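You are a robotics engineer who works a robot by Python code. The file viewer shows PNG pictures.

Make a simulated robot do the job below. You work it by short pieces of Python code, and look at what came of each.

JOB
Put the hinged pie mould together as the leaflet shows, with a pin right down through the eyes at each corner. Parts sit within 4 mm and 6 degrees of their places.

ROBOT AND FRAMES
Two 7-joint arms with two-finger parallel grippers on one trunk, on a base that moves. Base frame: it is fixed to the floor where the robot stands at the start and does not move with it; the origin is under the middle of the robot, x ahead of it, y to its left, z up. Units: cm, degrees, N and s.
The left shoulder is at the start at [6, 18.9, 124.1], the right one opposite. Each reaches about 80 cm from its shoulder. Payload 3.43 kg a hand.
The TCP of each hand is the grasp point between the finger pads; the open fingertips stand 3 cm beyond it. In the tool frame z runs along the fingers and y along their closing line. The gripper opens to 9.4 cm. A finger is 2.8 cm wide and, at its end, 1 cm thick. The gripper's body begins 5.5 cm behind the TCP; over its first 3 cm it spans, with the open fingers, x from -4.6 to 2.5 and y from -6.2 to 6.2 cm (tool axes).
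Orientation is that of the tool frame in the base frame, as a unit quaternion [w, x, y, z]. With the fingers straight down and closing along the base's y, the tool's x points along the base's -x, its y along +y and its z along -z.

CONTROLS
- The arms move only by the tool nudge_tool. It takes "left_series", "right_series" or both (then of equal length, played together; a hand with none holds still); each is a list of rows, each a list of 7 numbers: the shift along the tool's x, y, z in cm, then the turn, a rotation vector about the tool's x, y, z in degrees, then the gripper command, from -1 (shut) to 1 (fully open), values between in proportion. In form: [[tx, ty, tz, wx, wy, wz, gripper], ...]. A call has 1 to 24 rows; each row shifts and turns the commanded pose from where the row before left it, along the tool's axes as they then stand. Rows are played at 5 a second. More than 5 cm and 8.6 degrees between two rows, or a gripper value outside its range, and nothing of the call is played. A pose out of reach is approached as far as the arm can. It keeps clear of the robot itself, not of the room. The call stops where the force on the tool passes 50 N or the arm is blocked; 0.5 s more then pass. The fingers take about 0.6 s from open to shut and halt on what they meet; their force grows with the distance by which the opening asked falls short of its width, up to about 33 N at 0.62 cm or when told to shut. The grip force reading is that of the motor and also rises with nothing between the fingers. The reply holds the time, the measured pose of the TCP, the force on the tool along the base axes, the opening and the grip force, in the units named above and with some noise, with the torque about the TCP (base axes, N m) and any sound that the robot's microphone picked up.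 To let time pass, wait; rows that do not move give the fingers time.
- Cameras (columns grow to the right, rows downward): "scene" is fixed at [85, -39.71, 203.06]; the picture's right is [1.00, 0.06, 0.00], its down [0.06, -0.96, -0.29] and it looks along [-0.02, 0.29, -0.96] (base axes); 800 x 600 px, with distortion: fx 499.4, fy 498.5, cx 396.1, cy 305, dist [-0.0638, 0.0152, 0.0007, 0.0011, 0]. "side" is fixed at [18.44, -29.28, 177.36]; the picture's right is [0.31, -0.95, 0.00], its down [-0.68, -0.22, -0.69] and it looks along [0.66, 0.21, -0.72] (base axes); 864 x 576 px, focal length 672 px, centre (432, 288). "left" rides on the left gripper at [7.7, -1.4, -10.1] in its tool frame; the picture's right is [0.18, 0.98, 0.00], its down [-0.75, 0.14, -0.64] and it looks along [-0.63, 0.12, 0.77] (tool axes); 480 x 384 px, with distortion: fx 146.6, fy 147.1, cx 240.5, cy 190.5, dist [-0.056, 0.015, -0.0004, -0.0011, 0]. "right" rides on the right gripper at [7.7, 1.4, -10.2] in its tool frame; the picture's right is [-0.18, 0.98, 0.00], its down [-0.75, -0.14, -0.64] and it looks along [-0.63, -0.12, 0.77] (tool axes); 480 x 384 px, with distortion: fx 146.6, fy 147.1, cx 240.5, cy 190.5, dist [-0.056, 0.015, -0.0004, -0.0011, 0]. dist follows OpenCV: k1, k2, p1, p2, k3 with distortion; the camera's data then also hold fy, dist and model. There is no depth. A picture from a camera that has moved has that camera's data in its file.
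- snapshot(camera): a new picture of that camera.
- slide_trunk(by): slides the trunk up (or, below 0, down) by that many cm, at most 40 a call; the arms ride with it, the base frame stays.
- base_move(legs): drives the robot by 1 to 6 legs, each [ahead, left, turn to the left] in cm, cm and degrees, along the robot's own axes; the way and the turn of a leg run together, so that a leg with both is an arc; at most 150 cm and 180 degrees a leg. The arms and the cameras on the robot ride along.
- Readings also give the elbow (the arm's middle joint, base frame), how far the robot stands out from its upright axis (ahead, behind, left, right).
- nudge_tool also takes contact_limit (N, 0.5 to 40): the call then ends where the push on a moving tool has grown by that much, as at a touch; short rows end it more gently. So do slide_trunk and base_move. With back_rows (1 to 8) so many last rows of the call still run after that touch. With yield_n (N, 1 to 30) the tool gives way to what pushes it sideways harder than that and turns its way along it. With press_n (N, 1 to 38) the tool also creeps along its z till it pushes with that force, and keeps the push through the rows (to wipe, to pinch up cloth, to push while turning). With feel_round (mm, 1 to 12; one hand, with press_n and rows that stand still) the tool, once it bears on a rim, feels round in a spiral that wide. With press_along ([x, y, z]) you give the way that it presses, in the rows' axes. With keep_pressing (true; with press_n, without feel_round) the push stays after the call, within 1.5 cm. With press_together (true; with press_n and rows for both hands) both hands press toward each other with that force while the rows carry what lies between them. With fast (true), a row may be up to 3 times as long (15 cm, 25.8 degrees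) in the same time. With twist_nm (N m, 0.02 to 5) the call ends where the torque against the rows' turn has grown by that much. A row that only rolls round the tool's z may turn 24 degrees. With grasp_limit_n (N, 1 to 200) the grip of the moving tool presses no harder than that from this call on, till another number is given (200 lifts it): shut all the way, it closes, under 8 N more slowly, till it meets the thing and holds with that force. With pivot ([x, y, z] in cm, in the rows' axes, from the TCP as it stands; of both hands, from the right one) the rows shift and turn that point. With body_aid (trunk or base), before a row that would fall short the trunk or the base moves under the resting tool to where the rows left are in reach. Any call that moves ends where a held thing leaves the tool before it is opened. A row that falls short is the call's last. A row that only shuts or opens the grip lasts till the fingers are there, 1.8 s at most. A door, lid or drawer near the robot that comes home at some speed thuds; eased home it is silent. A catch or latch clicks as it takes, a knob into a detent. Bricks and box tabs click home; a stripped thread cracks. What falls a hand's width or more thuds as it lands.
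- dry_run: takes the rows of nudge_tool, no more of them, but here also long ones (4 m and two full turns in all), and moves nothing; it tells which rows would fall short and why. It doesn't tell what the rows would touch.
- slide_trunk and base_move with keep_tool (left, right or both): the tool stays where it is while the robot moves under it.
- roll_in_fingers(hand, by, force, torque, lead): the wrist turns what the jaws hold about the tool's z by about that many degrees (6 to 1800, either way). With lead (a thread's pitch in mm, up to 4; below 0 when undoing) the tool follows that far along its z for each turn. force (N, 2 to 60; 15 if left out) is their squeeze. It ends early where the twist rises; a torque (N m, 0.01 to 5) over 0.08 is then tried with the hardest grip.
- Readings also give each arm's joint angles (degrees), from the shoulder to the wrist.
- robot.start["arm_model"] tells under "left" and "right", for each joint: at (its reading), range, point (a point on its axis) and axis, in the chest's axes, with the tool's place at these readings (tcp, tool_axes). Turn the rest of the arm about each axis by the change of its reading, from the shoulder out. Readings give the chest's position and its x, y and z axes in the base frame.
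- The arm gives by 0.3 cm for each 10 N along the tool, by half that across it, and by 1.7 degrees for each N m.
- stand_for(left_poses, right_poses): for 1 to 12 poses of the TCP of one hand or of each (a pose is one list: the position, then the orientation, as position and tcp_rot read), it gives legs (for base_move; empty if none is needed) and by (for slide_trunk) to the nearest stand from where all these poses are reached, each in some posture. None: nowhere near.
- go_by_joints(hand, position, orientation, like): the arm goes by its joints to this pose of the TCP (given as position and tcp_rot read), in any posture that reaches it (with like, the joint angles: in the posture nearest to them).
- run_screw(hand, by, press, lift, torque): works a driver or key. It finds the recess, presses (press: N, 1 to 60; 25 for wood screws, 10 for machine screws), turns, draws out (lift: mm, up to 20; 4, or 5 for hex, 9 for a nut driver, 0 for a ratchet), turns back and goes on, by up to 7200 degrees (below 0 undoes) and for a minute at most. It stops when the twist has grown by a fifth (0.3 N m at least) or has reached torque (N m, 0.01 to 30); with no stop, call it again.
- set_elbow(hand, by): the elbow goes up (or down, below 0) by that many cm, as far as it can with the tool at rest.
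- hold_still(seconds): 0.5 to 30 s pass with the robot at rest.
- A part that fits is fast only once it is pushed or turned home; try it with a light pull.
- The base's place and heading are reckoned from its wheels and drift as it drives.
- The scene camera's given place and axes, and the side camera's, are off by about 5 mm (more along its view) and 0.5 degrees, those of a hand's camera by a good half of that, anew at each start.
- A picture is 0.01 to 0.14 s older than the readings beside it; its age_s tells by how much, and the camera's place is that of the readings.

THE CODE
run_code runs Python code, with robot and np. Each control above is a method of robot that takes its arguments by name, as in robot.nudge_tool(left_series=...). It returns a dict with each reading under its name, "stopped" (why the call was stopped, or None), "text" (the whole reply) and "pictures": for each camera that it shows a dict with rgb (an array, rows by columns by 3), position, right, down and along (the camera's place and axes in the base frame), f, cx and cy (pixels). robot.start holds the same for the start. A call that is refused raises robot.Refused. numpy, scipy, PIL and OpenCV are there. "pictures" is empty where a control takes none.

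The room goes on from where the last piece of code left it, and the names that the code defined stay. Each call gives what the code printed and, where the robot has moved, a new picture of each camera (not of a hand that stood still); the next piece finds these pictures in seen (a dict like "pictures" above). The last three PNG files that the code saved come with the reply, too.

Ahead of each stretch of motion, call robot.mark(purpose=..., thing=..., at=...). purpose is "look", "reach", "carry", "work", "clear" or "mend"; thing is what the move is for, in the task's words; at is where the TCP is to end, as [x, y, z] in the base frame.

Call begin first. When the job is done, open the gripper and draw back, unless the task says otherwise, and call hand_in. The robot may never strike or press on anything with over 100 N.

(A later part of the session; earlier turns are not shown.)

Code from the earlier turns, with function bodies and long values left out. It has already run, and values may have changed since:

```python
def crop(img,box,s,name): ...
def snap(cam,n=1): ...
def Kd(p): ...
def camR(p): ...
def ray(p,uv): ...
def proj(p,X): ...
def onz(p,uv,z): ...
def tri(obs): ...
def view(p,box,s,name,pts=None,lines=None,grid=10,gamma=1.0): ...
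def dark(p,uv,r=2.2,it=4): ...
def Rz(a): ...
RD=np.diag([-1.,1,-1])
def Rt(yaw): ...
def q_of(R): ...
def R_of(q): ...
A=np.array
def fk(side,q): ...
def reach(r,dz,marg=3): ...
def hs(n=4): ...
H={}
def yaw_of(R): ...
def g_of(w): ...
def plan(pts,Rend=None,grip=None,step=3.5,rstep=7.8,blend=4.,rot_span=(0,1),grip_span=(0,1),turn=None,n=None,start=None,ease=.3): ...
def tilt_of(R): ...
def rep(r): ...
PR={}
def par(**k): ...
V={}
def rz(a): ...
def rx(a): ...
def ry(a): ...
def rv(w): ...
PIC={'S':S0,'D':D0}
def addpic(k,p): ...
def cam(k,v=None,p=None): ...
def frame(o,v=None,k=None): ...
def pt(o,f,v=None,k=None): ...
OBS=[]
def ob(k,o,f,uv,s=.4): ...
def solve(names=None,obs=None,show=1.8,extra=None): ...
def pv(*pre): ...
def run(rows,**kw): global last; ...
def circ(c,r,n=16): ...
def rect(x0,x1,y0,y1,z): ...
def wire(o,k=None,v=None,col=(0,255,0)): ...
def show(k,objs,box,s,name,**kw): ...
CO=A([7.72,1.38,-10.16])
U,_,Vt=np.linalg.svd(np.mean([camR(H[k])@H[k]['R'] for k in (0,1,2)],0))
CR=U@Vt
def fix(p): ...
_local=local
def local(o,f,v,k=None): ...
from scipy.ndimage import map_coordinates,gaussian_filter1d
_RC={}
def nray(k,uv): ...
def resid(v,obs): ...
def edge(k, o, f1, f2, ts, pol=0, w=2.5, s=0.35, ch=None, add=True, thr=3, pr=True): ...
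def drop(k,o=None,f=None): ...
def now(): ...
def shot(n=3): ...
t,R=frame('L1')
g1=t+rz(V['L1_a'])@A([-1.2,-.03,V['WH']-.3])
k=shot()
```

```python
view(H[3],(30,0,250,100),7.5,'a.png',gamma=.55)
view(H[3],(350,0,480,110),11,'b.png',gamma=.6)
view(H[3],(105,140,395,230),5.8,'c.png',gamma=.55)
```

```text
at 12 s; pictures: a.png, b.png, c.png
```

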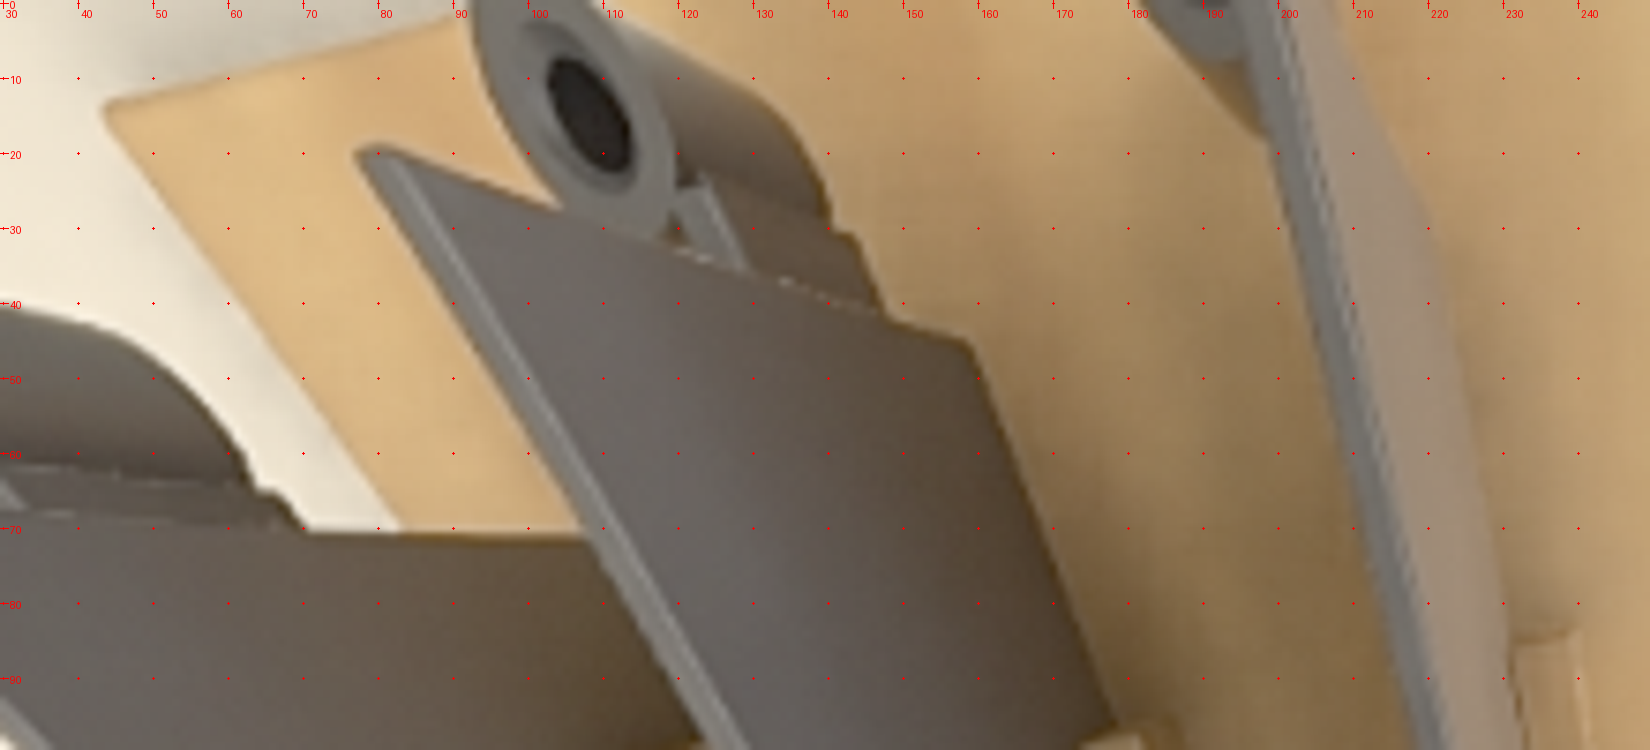

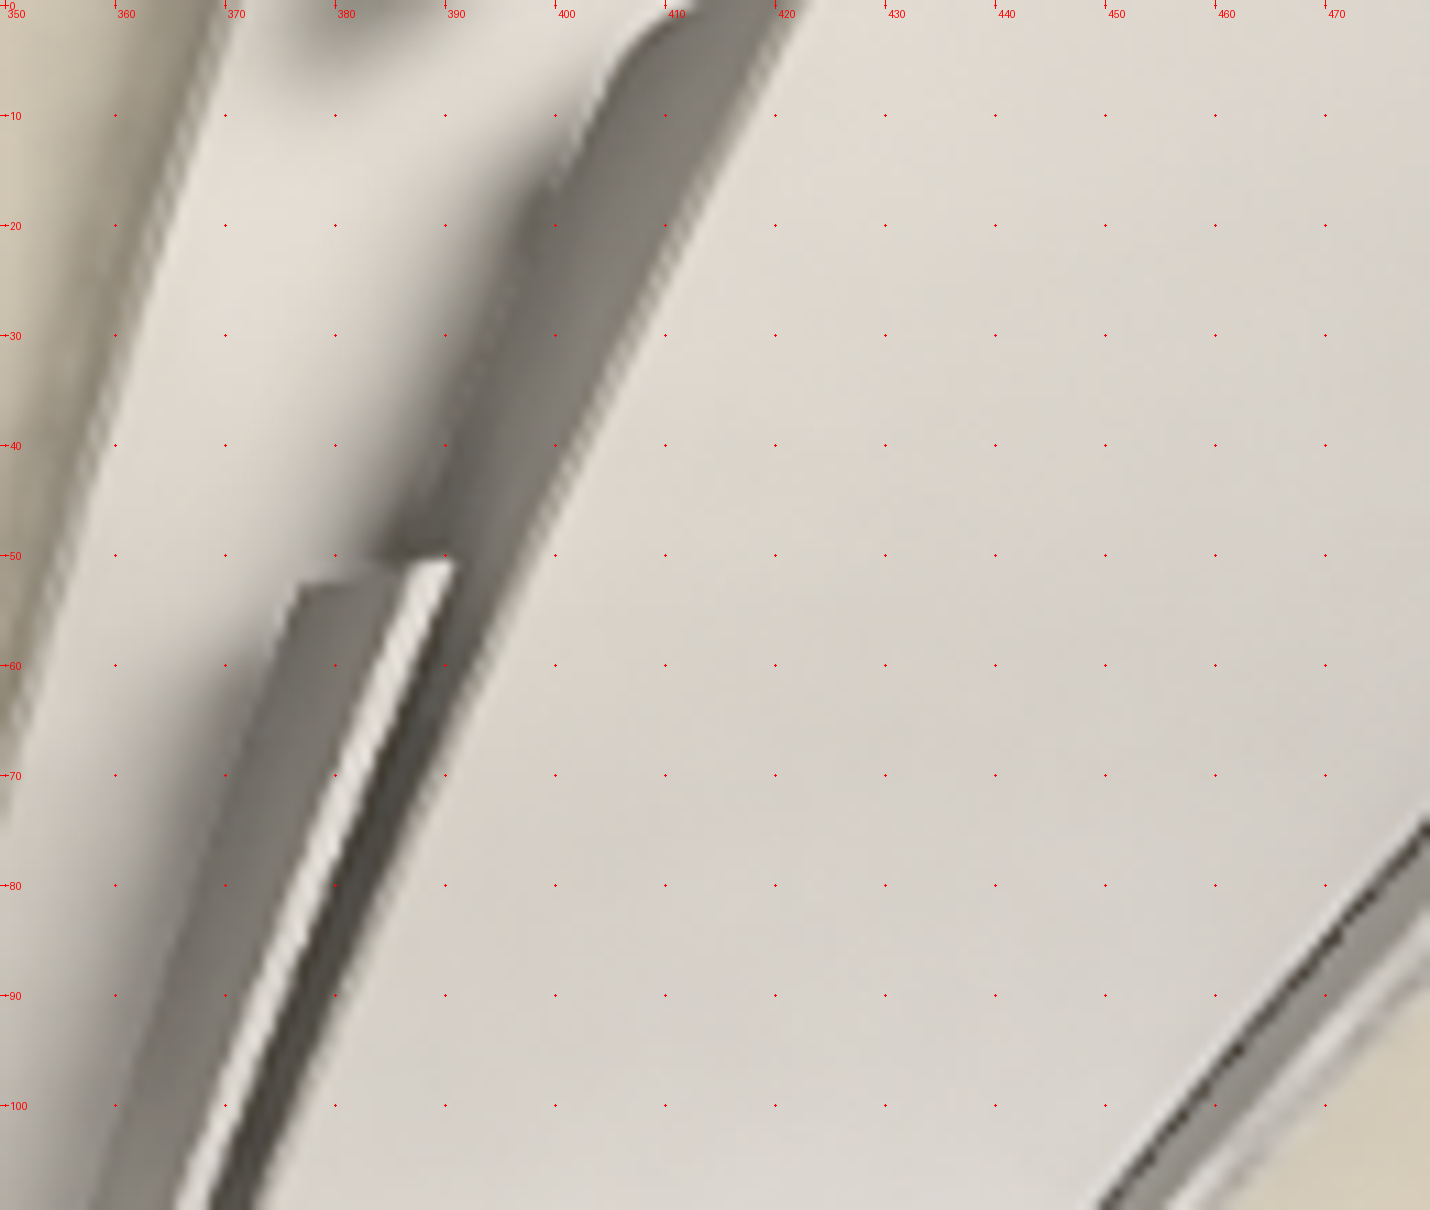

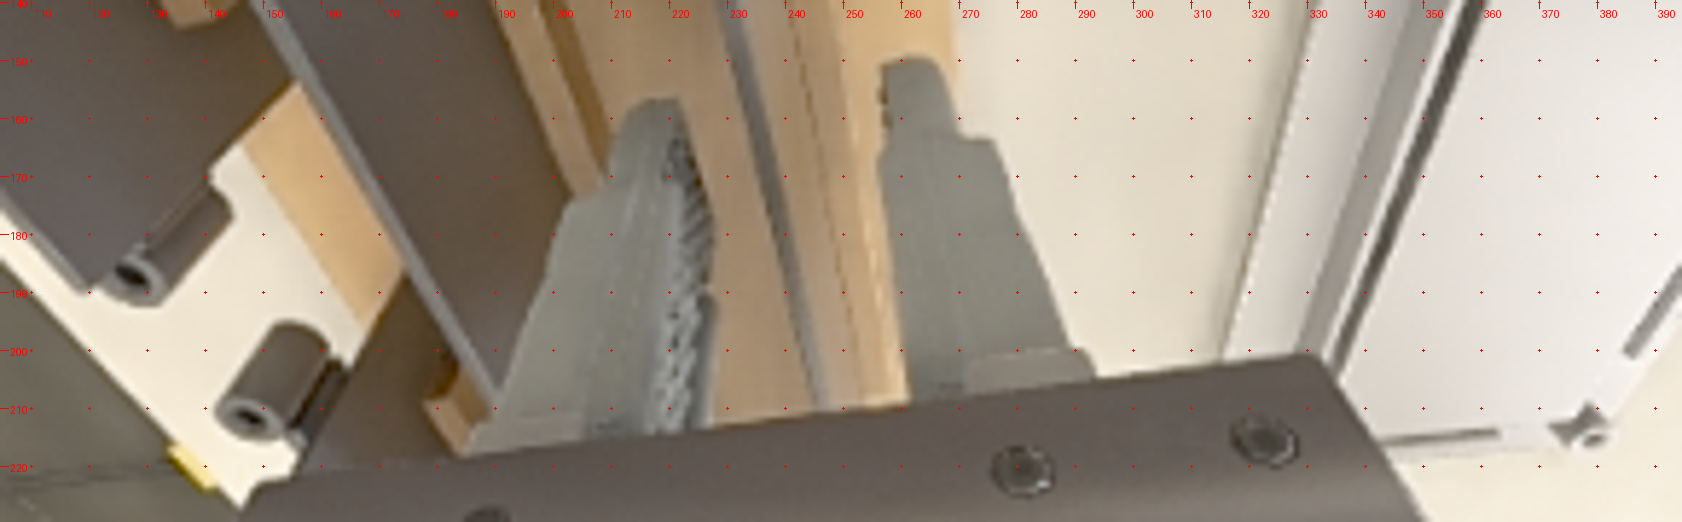

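```python
for o,f,a,s in [('K',('c',0,-1),(42.6,13.3),.8),('L2',('top',-1,-1),(76.2,19.6),.7),('L2',('bot',-1,1),(158.8,45.2),.4),('L2',('eye',-1),(108.1,14.9),.5),('L1',('bot',-1,1),(220,27.5),1.2),('S1',('eye',1),(127.5,187),.35),('S2',('eye',-1),(147.6,211.2),.3),('S1',('top',1,-1),(118.5,190.7),.6),
 ('B',('lr',-1,-1,1,0),(376.7,52.7),.4),('B',('lr',-1,-1,1,1),(386.8,50.9),.4),('B',('lr',-1,-1,0,1),(391,50.3),.4),('B',('fb',-1,-1),(406.5,3.7),.7),('B',('boss',1,1),(379.3,215.2),.3),('B',('lr',1,1,0,1),(386.7,201.5),.4),('B',('sr',1,1,0,1),(363.5,215),.5)]: ob('H3',o,f,a,s)
edge('H3','L1',('top',-1,-1),('top',1,-1),[.05,.1,.14,.2,.3,.4,.5],-1,ch=(1,0,0))
edge('H3','L1',('top',-1,1),('top',1,1),[.05,.1,.14,.2,.3,.4,.5],1,ch=(1,0,0))
edge('H3','L1',('bot',-1,1),('bot',1,1),[.03,.1,.17],1,ch=(1,0,-1),thr=1,s=.6)
edge('H3','L2',('top',-1,-1),('top',1,-1),[.03,.1,.4,.5],-1,ch=(1,0,0))
edge('H3','S1',('top',-1,-1),('top',1,-1),[.1,.3,.5,.7,.9],-1)
edge('H3','B',('floor',-1,-1),('floor',1,-1),[.03,.08,.2,.3,.5,.7],1)
edge('H3','B',('floor',-1,1),('floor',1,1),[.3,.4,.5,.7,.8],-1)
edge('H3','B',('lr',-1,1,0,1),('lr',1,1,0,1),[.3,.5,.7,.9],1)
edge('H3','B',('lr',-1,-1,0,1),('lr',1,-1,0,1),[.1,.3,.5,.7],-1)
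solve();pv()
def intool(k,X): p=PIC[k];return (p['R']@RD).T@(X-p['tcp'])
for f in [('top',-1),('top',0),('top',1),('bot',0)]: print(f,intool('H3',pt('L1',f)))
```

```text
H3 L1 ('top', -1, -1) ('top', 1, -1) [2.2, 1.4, 1.3, 1.1, 1.1, 1.0, 0.5]
H3 L1 ('top', -1, 1) ('top', 1, 1) [None, None, 1.0, 1.3, 1.0, 1.2, 1.0]
H3 L1 ('bot', -1, 1) ('bot', 1, 1) [1.0, 1.2, 1.3]
H3 L2 ('top', -1, -1) ('top', 1, -1) [1.4, -0.7, 0.4, None]
H3 S1 ('top', -1, -1) ('top', 1, -1) [1.1, 0.6, 0.4, 0.3, 0.2]
H3 B ('floor', -1, -1) ('floor', 1, -1) [1.8, 1.8, -0.1, 0.1, 0.1, -0.0]
H3 B ('floor', -1, 1) ('floor', 1, 1) [0.1, 0.1, -0.0, -0.0, -0.0]
H3 B ('lr', -1, 1, 0, 1) ('lr', 1, 1, 0, 1) [0.4, 0.3, 0.2, 0.1]
H3 B ('lr', -1, -1, 0, 1) ('lr', 1, -1, 0, 1) [1.0, 0.8, 0.7, 0.5]
rms 0.6247042214805996
   ('H1', 'B', ('lr', -1, 1, 0, 1)) [-0.4   1.11]
   ('D', 'B', ('lr', 1, -1, 1, 0)) [0.16 1.13]
   ('H2', 'B', ('sr', 1, -1, 0, 1)) [ 0.88 -0.3 ]
   ('H3', 'L2', ('line', ('top', -1, -1), ('top', 1, -1))) [1.49 0.  ]
   ('H3', 'S1', ('line', ('top', -1, -1), ('top', 1, -1))) [1.43 0.  ]
   ('H3', 'B', ('line', ('floor', -1, -1), ('floor', 1, -1))) [-0.81  0.  ]
   ('H3', 'B', ('line', ('floor', -1, -1), ('floor', 1, -1))) [-0.93  0.  ]
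   ('H3', 'B', ('line', ('floor', -1, -1), ('floor', 1, -1))) [0.76 0.  ]
B_x=63.85(0.16)  B_y=12.44(0.07)  B_a=7.98(0.14)  B_z=88.30(0.21)  EX=13.17(0.04)  EY=5.11(0.02)  hb=1.10(0.05)  FX=11.97(0.04)  FY=3.93(0.01)  hf=1.16(0.03)  PX=14.93(0.05)  PY=6.71(0.04)  K_x=51.91(0.12)  K_y=-13.29(0.06)  K_a=11.03(0.16)  K_z=88.49(0.21)  KW=8.47(0.04)  KL=36.83(0.13)  WL=11.97(0.04)  SL=4.27(0.02)  WH=7.66(0.05)  EO=0.90(0.02)  SO=0.94(0.03)  ZE=3.54(0.05)  ZS=5.96(0.05)  WT=0.15(0.01)  L1_x=65.61(0.15)  L1_y=-5.58(0.06)  L1_a=11.06(0.16)  L1_l=0.96(0.23)  L2_x=66.68(0.14)  L2_y=-11.02(0.06)  L2_a=11.12(0.17)  L2_l=0.46(0.28)  S1_x=60.88(0.13)  S1_y=-17.77(0.07)  S1_a=11.36(0.22)  S1_l=0.13(0.42)  S2_x=74.60(0.16)  S2_y=-15.07(0.09)  S2_a=11.23(0.30)  S2_l=0.09(0.53)  pinx=33.86(0.11)  pin0=-0.03(0.05)  pind=4.00(0.02)  pinz=3.29(0.08)  ringz=9.64(0.08)  tipx=1.32(0.14)  tipz=3.03(0.10)  tipy=0.08(0.04)  Sc0=-0.22(0.39)  Sc1=0.32(0.41)  Sc2=-0.66(0.38)  Sc3=0.53(0.18)  Sc4=-0.55(0.18)  Sc5=-0.10(0.29)  Dc0=-0.29(0.35)  Dc1=-0.21(0.33)  Dc2=0.14(0.36)  Dc3=-0.53(0.14)  Dc4=-0.05(0.24)  Dc5=-0.15(0.23)  Hc0=-0.03(0.06)  Hc1=0.13(0.14)  Hc2=-0.06(0.18)  Hc3=-0.24(0.08)  Hc4=0.07(0.13)  Hc5=-0.31(0.10)  dr_x=-0.11(0.36)  dr_y=-0.03(0.36)  dr_a=-0.47(0.32)  RL=9.52(0.03)  RS=2.04(0.03)  GW=0.57(0.01)  RT=0.30(0.02)  hr=1.18(0.03)
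('top', -1) [-10.78  -0.15   0.39]
('top', 0) [ 1.2  -0.09  0.41]
('top', 1) [13.17 -0.03  0.43]
('bot', 0) [ 1.21  0.05 -7.24]
at 12 s; pictures: none, as the robot has not moved
```

```python
run([[0,-.02,0,0,0,-.15,g_of(1.6)],[0,0,0,0,0,0,-1]])
k=shot()
view(PIC[k],(170,0,290,220),6,'a.png',gamma=.55)
```

```text
t 12.6 pos [64.37, -5.87, 95.62] yaw 11.02 tilt [-0.23 -0.02] F [-1.1, -0.2, -0.2] T [0.08, 0.03, 0.03] open 0.69 gf 32.9 stopped None
   q [65.0, 31.7, 56.2, 91.7, 2.6, 0.5, -9.0] chest [16.77, -7.16, 132.67] [16.45, -6.97, 69.6]
   >> right joints allow a turn about the tool's z of: [340.0, -330.0]
H4 tcp [64.43 -5.82 95.75] yaw 10.92 tilt [-0.08 -0.11] read-diff [-0.06 -0.05 -0.13]
at 13 s; pictures: scene, right, side, a.png
```

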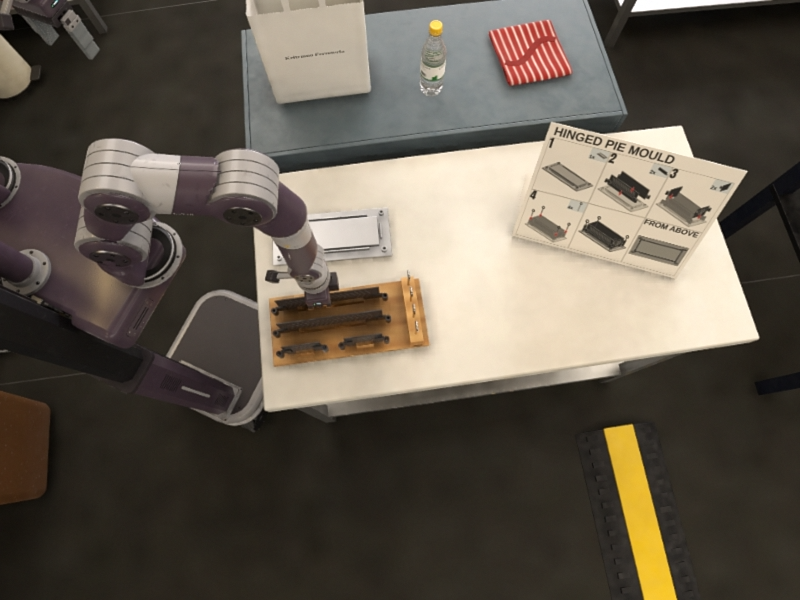

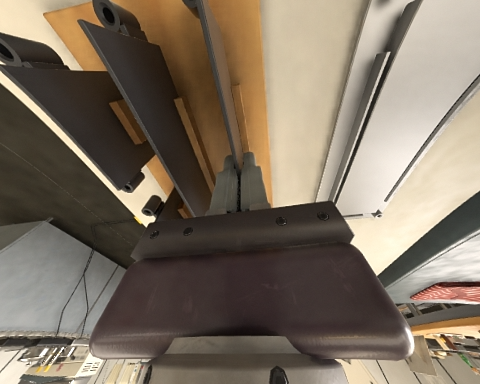

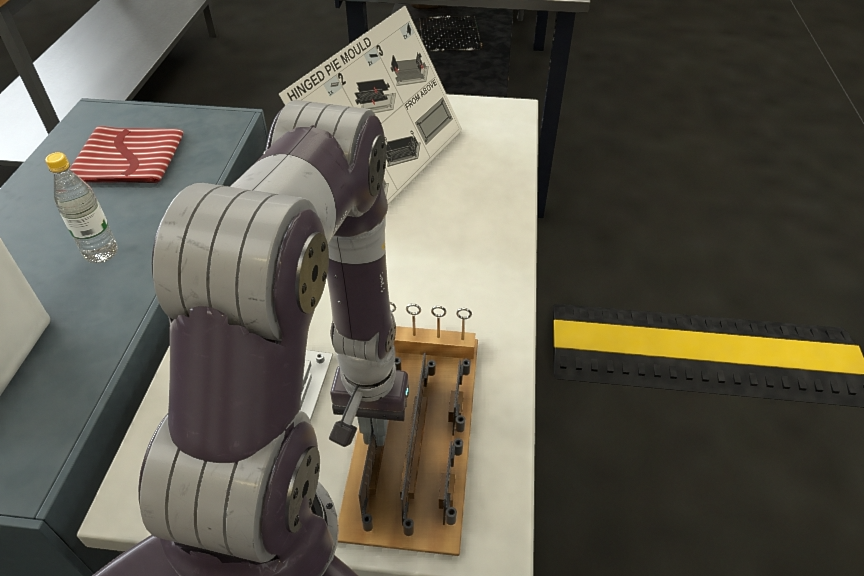

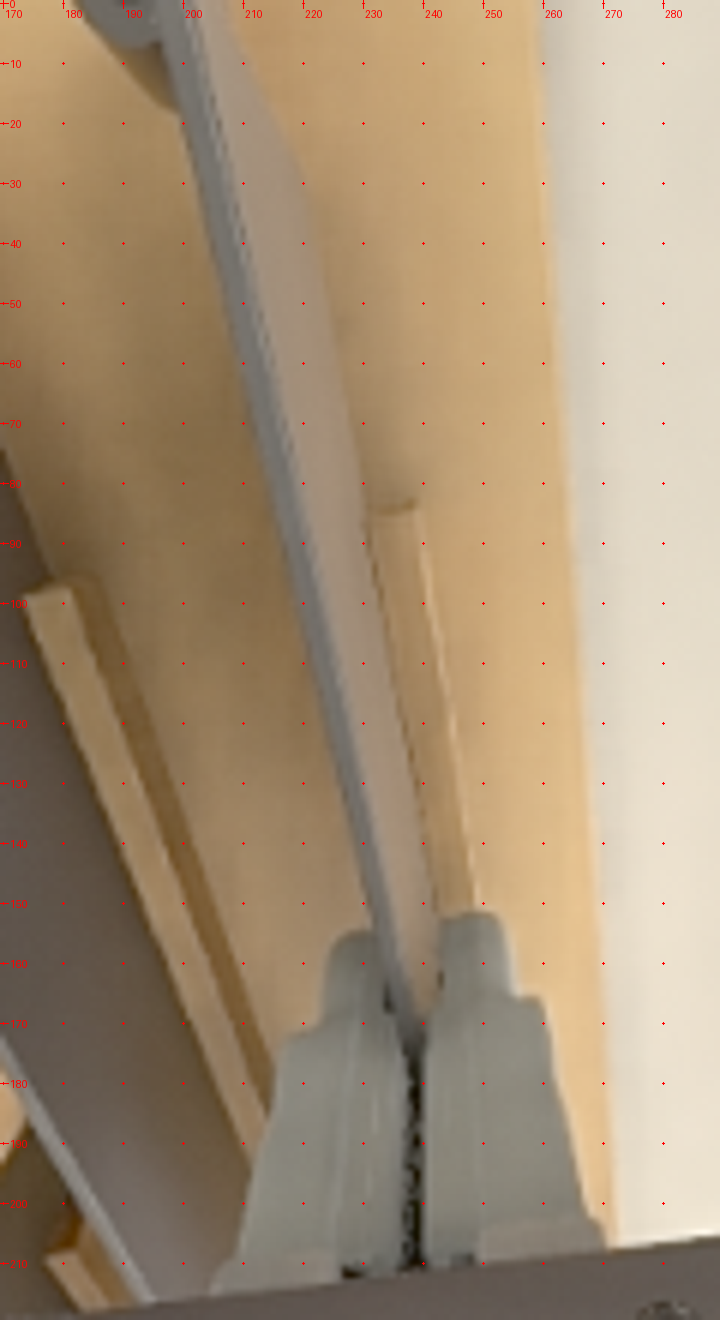

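```python
for n in PR:
    if n[0]=='H' and 'n' in n: PR[n]=(0,.05 if int(n[-1])<3 else .1)
def addpic(k,p):
    PIC[k]=p
    if k[0]=='H': par(**{k+'n%d'%i:(0,[.05,.05,.05,.1,.1,.1][i]) for i in range(6)})
def Bp(x,y,z): t,R=frame('B');return t+R@A([x,y,z],float)
YW=V['EY']-V['EO'];print(YW,V['FY']+V['GW']/2)
p,R=now()
fin=Bp(-1.2,-YW,7.25);hov=fin+A([0,0,2.0])
robot.mark(purpose='carry',thing='first long wall',at=[float(x) for x in fin])
rows=plan([p+A([0,0,4.5]),hov+A([0,0,2.5]),hov],Rt(V['B_a']),step=2.2,blend=[2.3,2.2],rot_span=(.25,.8))
print(len(rows));run(rows)
k=shot()
par(L1h_x=(1.2,.05),L1h_y=(0,.1),L1h_z=(-7.25,.07),L1h_a=(0,.5),L1h_l=(0,.7),L1h_p=(0,.4))
show(k,['B','L1h'],(100,0,400,220),5.5,'a.png',gamma=.7)
view(PIC[k],(160,0,330,130),9,'b.png',gamma=.7)
S1_=snap('scene',4);addpic('S1',S1_)
view(S1_,(262,195,402,275),11,'c.png',gamma=.7)
```

```text
4.206666173082398 4.215313607902146
11
t 15.2 pos [63.07, 8.03, 97.58] yaw 8.14 tilt [0. 0.] F [0.5, -0.6, -2.1] T [0.0, 0.05, -0.04] open 0.69 gf 32.7 stopped None
   q [38.4, 47.2, 26.0, 107.0, 9.1, -0.2, 14.0] chest [16.7, -7.06, 133.24] [16.45, -6.97, 69.6]
   >> right joints allow a turn about the tool's z of: [310.0, -360.0]
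H5 tcp [63.24  8.14 97.56] yaw 8.08 tilt [-0.01 -0.17] read-diff [-0.17 -0.11  0.02]
at 15 s; pictures: scene, right, side, a.png, b.png, c.png
```

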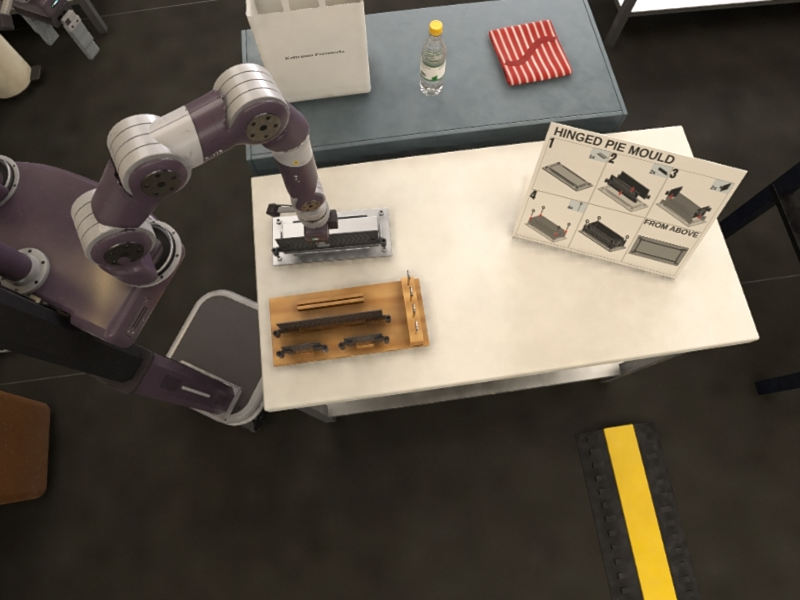

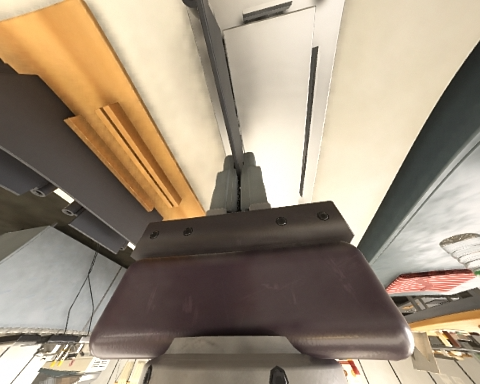

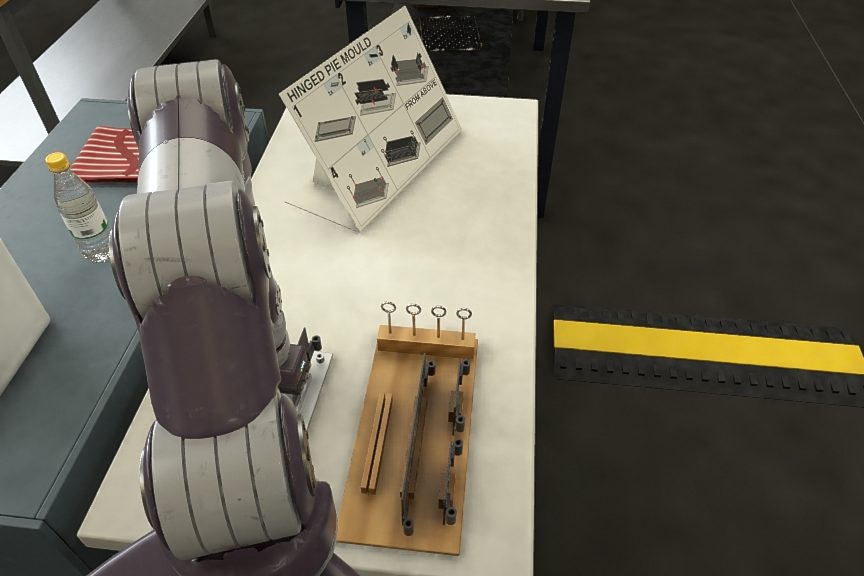

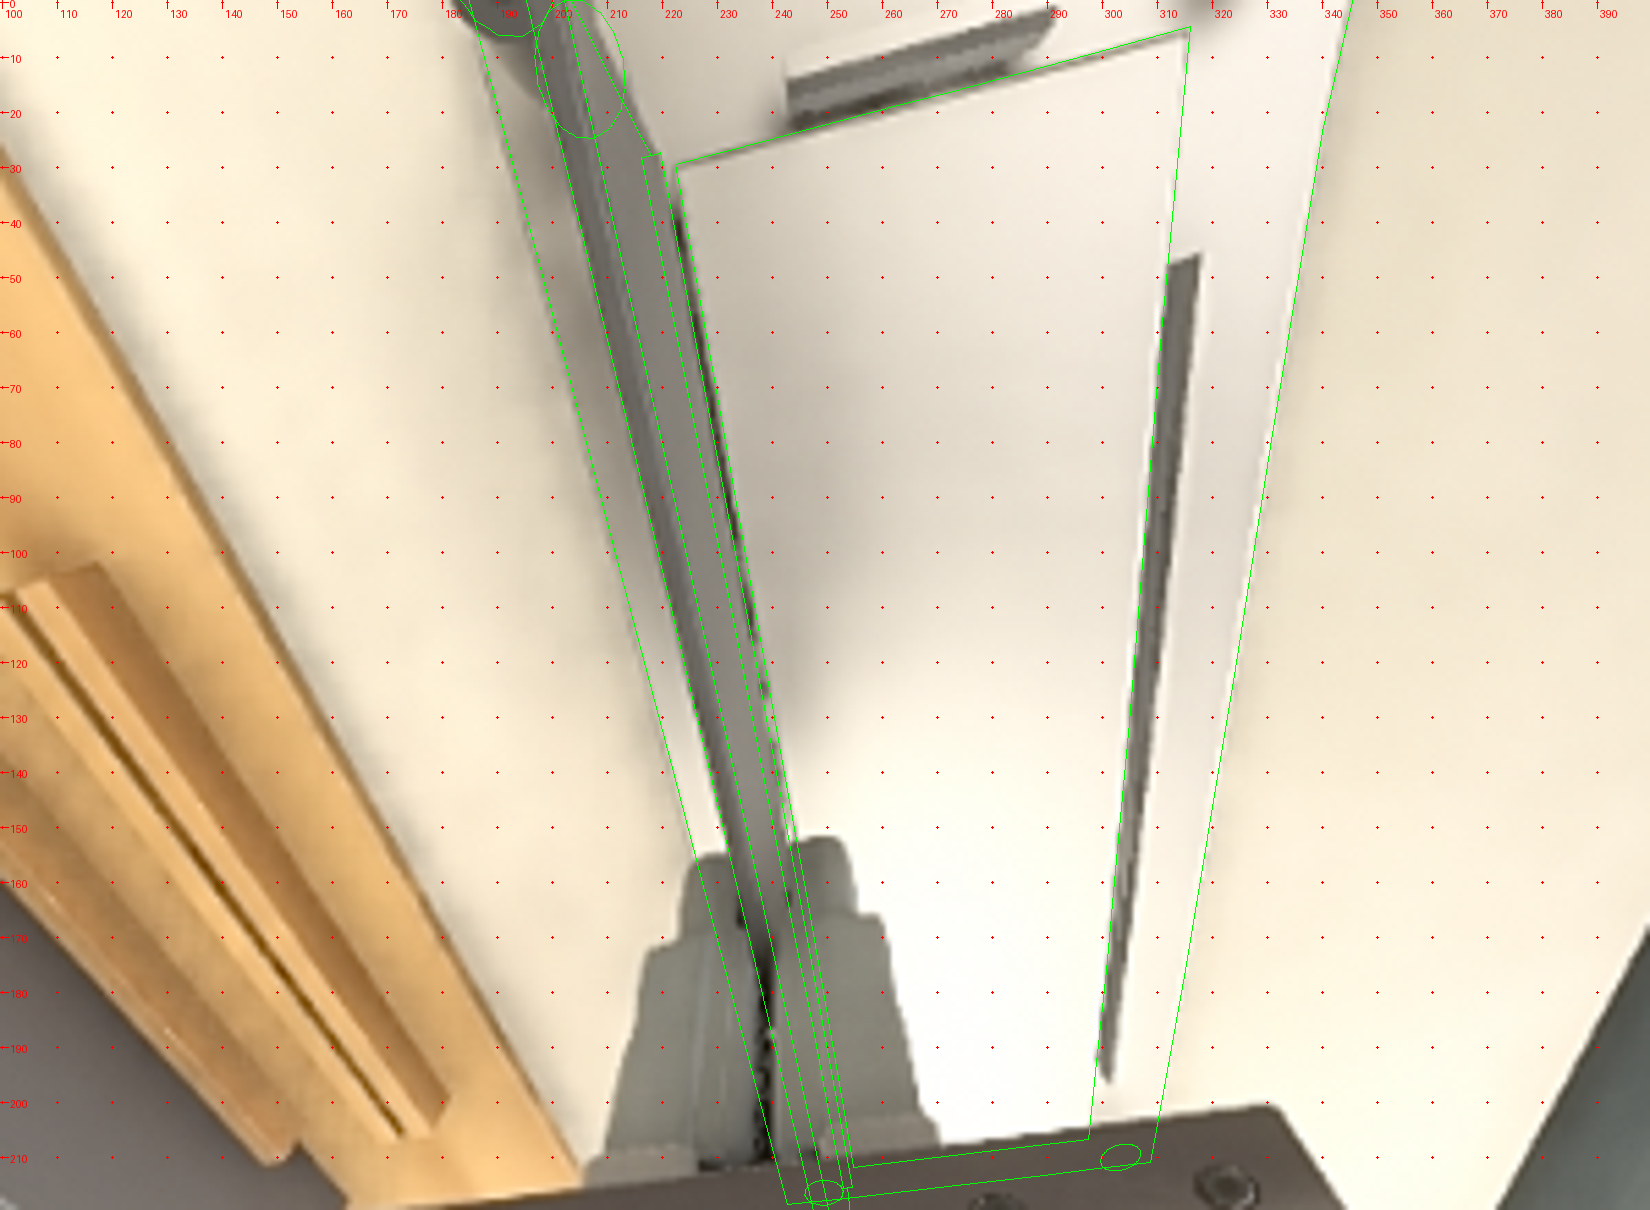

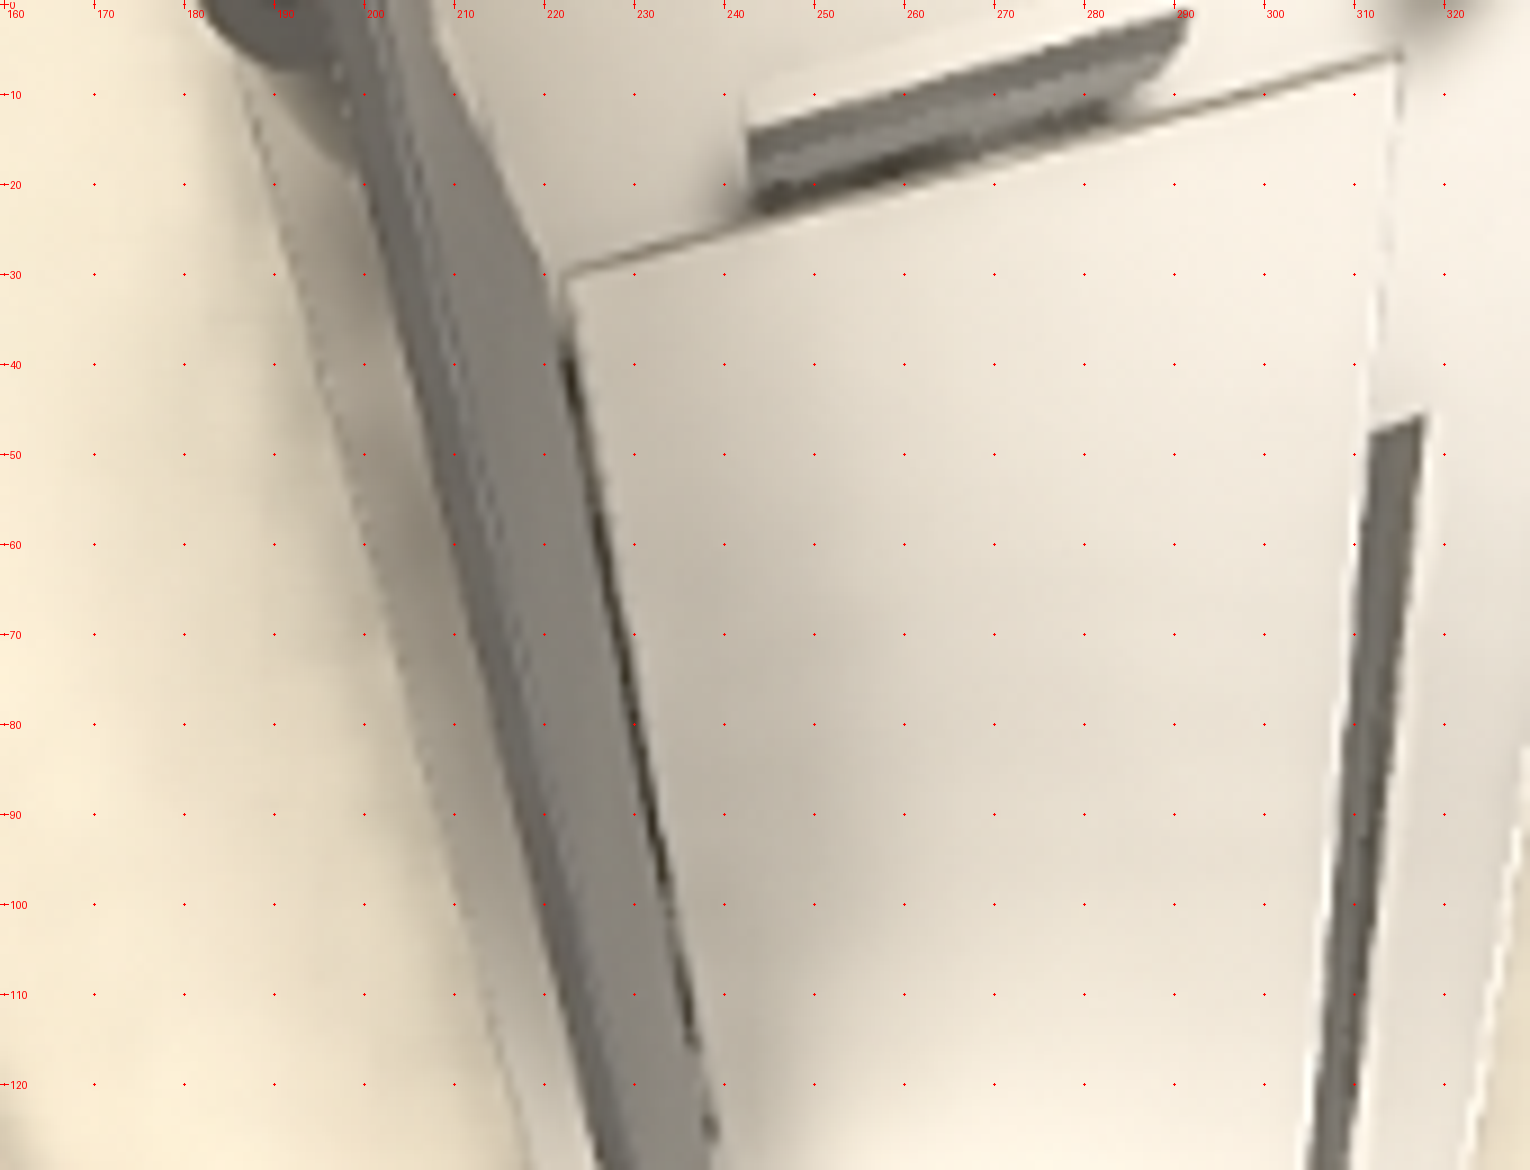

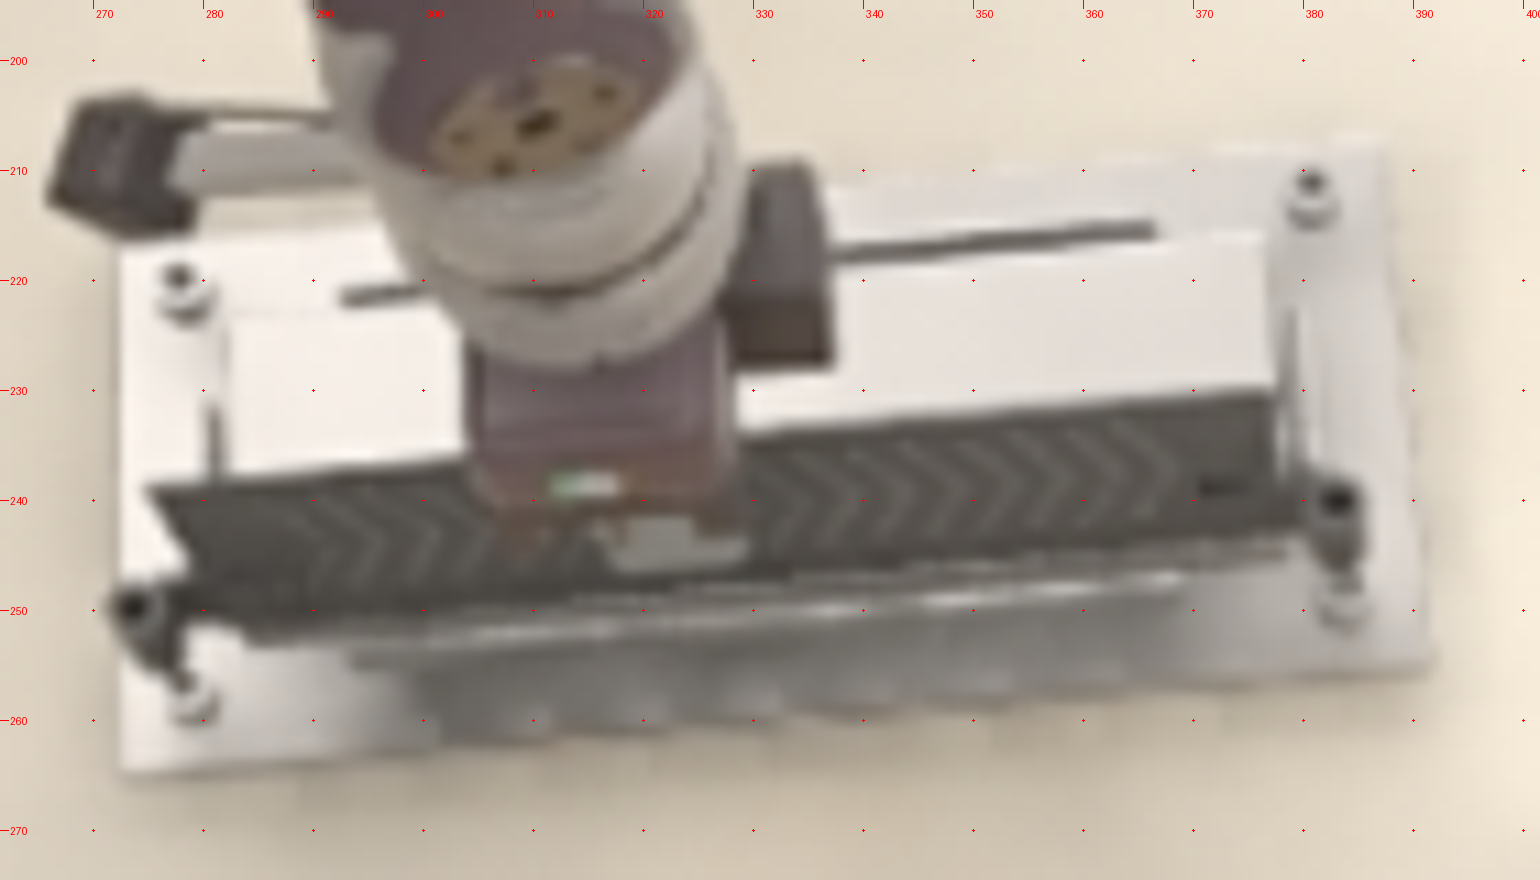

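```python
def toolpose(k,v=None):
    v=v or V;k=PIC[k].get('hk',k);p=PIC[k];e=A([v[k+'n%d'%i] for i in range(6)])
    Rc=p['R']@CR.T;pos=p['position']+Rc@e[:3];R=Rc@rv(e[3:])@CR;return pos-R@CO,R
_frame=frame
def frame(o,v=None,k=None):
    v=v or V
    if o[-1]=='h':
        t,R=toolpose(k,v);Rh=R@RD
        return t+Rh@A([v[o+'_x'],v[o+'_y'],v[o+'_z']]),Rh@rz(v[o+'_a'])@rx(v[o+'_l'])@ry(v[o+'_p'])
    return _frame(o,v,k)
def pt(o,f,v=None,k=None):
    v=v or V
    if o=='T': t,R=toolpose(k,v);return t+R@A([v['tipx'],f[1]*(PIC[k]['open']/2+v['tipy']),v['tipz']])
    t,R=frame(o,v,k);return t+R@A(local(o,f,v),float)
def fshot(hk,cams='SD',n=4):
    out=[]
    for c in cams:
        p=snap({'S':'scene','D':'side'}[c],n);p['hk']=hk;addpic(c+hk[1:],p);out.append(c+hk[1:])
    return out
def blob(k,o,f,r,s=.3,at=None):
    q=proj(cam(k),pt(o,f,None,k));d=dark(PIC[k],q if at is None else at,r);print(k,o,f,d,d-q);ob(k,o,f,d,s)
def inB(X,o='B'): t,R=frame(o);return R.T@(X-t)
fshot('H5')
for f,a in [(('floor',-1,-1),(222.2,30)),(('floor',-1,1),(315.4,5.2)),(('sr',-1,-1,0,1),(242.6,14)),(('lr',-1,1,0,1),(317.9,45.3)),(('lr',1,1,0,1),(301.7,196.7))]: ob('H5','B',f,a,.4)
ob('H5','L1h',('bot',-1,1),(219.7,27.8),.7)
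edge('H5','L1h',('top',-1,-1),('top',1,-1),[.1,.14,.2,.25,.3,.35],-1)
edge('H5','L1h',('top',-1,1),('bot',-1,1),[.6,.75,.9],1)
edge('H4','L1h',('top',-1,-1),('top',1,-1),[.1,.14,.2,.25,.3,.35],-1,ch=(1,0,0))
edge('H4','L1h',('top',-1,1),('top',1,1),[.1,.14,.2,.25,.3,.35],1,ch=(1,0,0))
edge('H4','L1h',('bot',-1,1),('bot',1,1),[.03,.1,.17],1,ch=(1,0,-1),thr=1,s=.6)
edge('H5','B',('floor',-1,-1),('floor',1,-1),[.08,.15,.25,.35],1)
edge('H5','B',('floor',-1,1),('floor',1,1),[.15,.3,.4,.5,.7,.8],-1)
edge('H5','B',('lr',-1,1,0,1),('lr',1,1,0,1),[.1,.3,.5,.7,.9],1)
blob('S5','L1h',('eye',-1),1.6);blob('S5','L1h',('eye',1),1.6);blob('D5','L1h',('eye',1),2.5)
solve();pv('B_','L1h','H5','Hc','E','F','G','W')
for f in [('bot',-1),('bot',1),('eye',-1),('eye',1),('top',0)]: print(f,inB(pt('L1h',f,None,'H5')))
show('D5',['B','L1h'],(285,315,345,385),14,'a.png',gamma=.7)
```

```text
H5 L1h ('top', -1, -1) ('top', 1, -1) [-0.2, -0.3, -0.2, -0.2, -0.2, -0.8]
H5 L1h ('top', -1, 1) ('bot', -1, 1) [-0.3, -0.4, -0.5]
H4 L1h ('top', -1, -1) ('top', 1, -1) [-0.6, -1.3, -0.8, -0.4, -0.6, -1.2]
H4 L1h ('top', -1, 1) ('top', 1, 1) [0.1, -1.2, -0.5, -0.8, -0.7, -1.0]
H4 L1h ('bot', -1, 1) ('bot', 1, 1) [-0.1, 0.2, 0.4]
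H5 B ('floor', -1, -1) ('floor', 1, -1) [-0.4, -0.5, -0.4, -0.1]
H5 B ('floor', -1, 1) ('floor', 1, 1) [-0.0, -0.0, -0.0, -0.0, 0.1, -0.1]
H5 B ('lr', -1, 1, 0, 1) ('lr', 1, 1, 0, 1) [-0.2, -0.1, -0.3, -0.1, -0.3]
S5 L1h ('eye', -1) [273.67 249.74] [-0.31  0.4 ]
S5 L1h ('eye', 1) [383.14 240.1 ] [-0.05 -0.02]
D5 L1h ('eye', 1) [315.33 338.35] [ 0.   -0.13]
rms 0.5962524668435676
   ('H1', 'B', ('lr', -1, 1, 0, 1)) [-0.33  1.05]
   ('D', 'B', ('lr', 1, -1, 1, 0)) [0.16 1.09]
   ('H2', 'B', ('sr', 1, -1, 0, 1)) [ 0.93 -0.3 ]
   ('H3', 'L2', ('line', ('top', -1, -1), ('top', 1, -1))) [1.51 0.  ]
   ('H3', 'S1', ('line', ('top', -1, -1), ('top', 1, -1))) [1.39 0.  ]
   ('H3', 'B', ('line', ('floor', -1, -1), ('floor', 1, -1))) [-0.8  0. ]
   ('H3', 'B', ('line', ('floor', -1, -1), ('floor', 1, -1))) [-0.93  0.  ]
   ('H3', 'B', ('line', ('floor', -1, -1), ('floor', 1, -1))) [0.76 0.  ]
   ('H4', 'L1h', ('line', ('top', -1, -1), ('top', 1, -1))) [0.76 0.  ]
   ('H4', 'L1h', ('line', ('top', -1, 1), ('top', 1, 1))) [-0.72  0.  ]
B_x=63.84(0.07)  B_y=12.43(0.05)  B_a=7.98(0.15)  B_z=88.36(0.11)  EX=13.13(0.03)  EY=5.10(0.02)  FX=11.94(0.03)  FY=3.92(0.01)  WL=11.94(0.03)  WH=7.64(0.05)  EO=0.90(0.02)  WT=0.14(0.00)  Hc0=-0.03(0.04)  Hc1=0.14(0.08)  Hc2=-0.05(0.08)  Hc3=-0.22(0.08)  Hc4=0.11(0.12)  Hc5=-0.28(0.12)  GW=0.57(0.01)  H5n0=-0.00(0.04)  H5n1=-0.01(0.04)  H5n2=-0.02(0.04)  H5n3=0.01(0.08)  H5n4=0.02(0.08)  H5n5=-0.02(0.08)  L1h_x=1.21(0.05)  L1h_y=-0.02(0.04)  L1h_z=-7.24(0.07)  L1h_a=-0.11(0.17)  L1h_l=0.22(0.21)  L1h_p=-0.41(0.30)
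('bot', -1) [-11.96  -4.2    1.89]
('bot', 1) [11.92 -4.19  2.04]
('eye', -1) [-13.17  -5.1    5.42]
('eye', 1) [13.09 -5.09  5.59]
('top', 0) [-0.07 -4.2   9.61]
at 15 s; pictures: a.png
```

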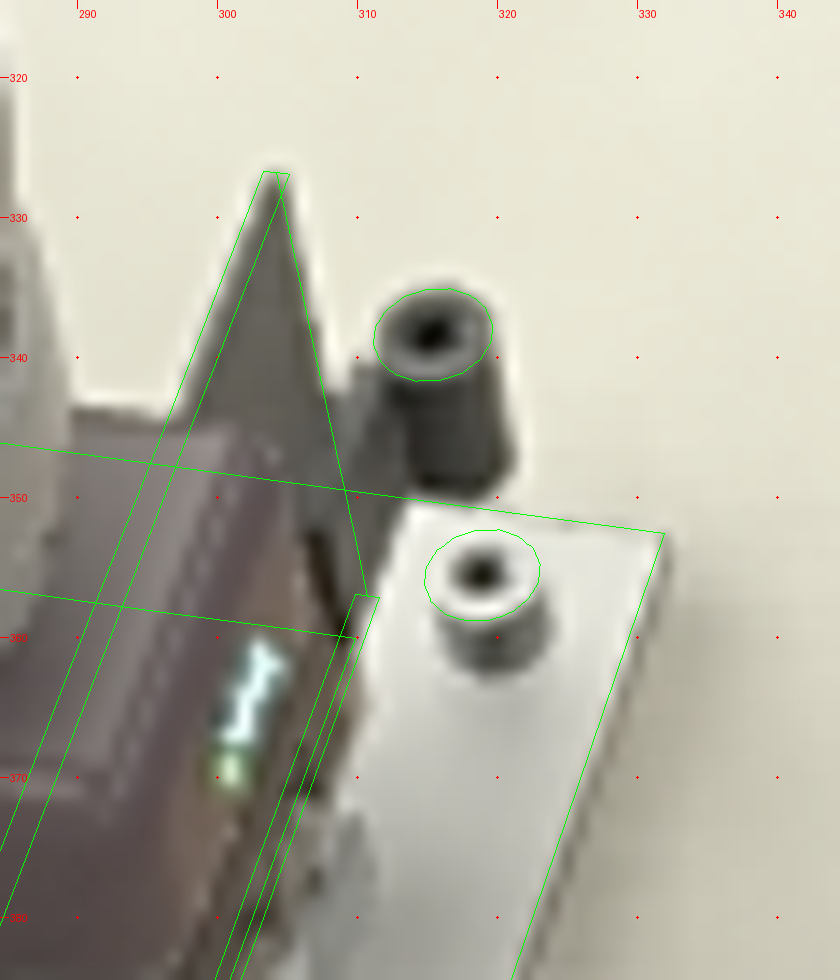

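```python
p,R=now();d=rz(V['B_a'])@A([.03,-.01,0])
rows=plan([p+d+A([0,0,-2.3])],R,step=.45);print(len(rows))
run(rows,contact_limit=4)
k=shot();fshot(k)
for f in [('bot',-1),('bot',1),('eye',-1),('eye',1),('top',0)]: print(f,inB(pt('L1h',f,None,k)))
show(k,['B','L1h'],(150,0,350,220),5.5,'a.png',gamma=.7)
show('S'+k[1:],['B','L1h'],(262,195,402,275),11,'b.png',gamma=.7)
```

```text
7
t 17.3 pos [63.16, 8.08, 95.63] yaw 8.14 tilt [-0.12  0.11] F [0.9, 0.6, 0.6] T [-0.02, 0.21, -0.07] open 0.69 gf 33.4 stopped stopped in row 7 (right hand): the force on the tool changed by as much as was asked; the commanded pose now lies on the row's line, as far along as the tool got
   q [38.4, 46.1, 34.4, 99.0, 5.3, 0.5, 17.8] chest [16.64, -6.99, 132.94] [16.45, -6.97, 69.6]
   >> right joints allow a turn about the tool's z of: [310.0, -360.0]
   >> stopped in row 7 (right hand): the force on the tool changed by as much as was asked; the commanded pose now lies on the row's line, as far along as the tool got
H6 tcp [63.32  8.14 95.62] yaw 8.07 tilt [-0.13 -0.16] read-diff [-0.16 -0.06  0.01]
('bot', -1) [-11.86  -4.21  -0.03]
('bot', 1) [12.02 -4.22  0.08]
('eye', -1) [-13.07  -5.11   3.51]
('eye', 1) [13.19 -5.12  3.63]
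('top', 0) [ 0.04 -4.22  7.67]
at 17 s; pictures: scene, right, side, a.png, b.png
```

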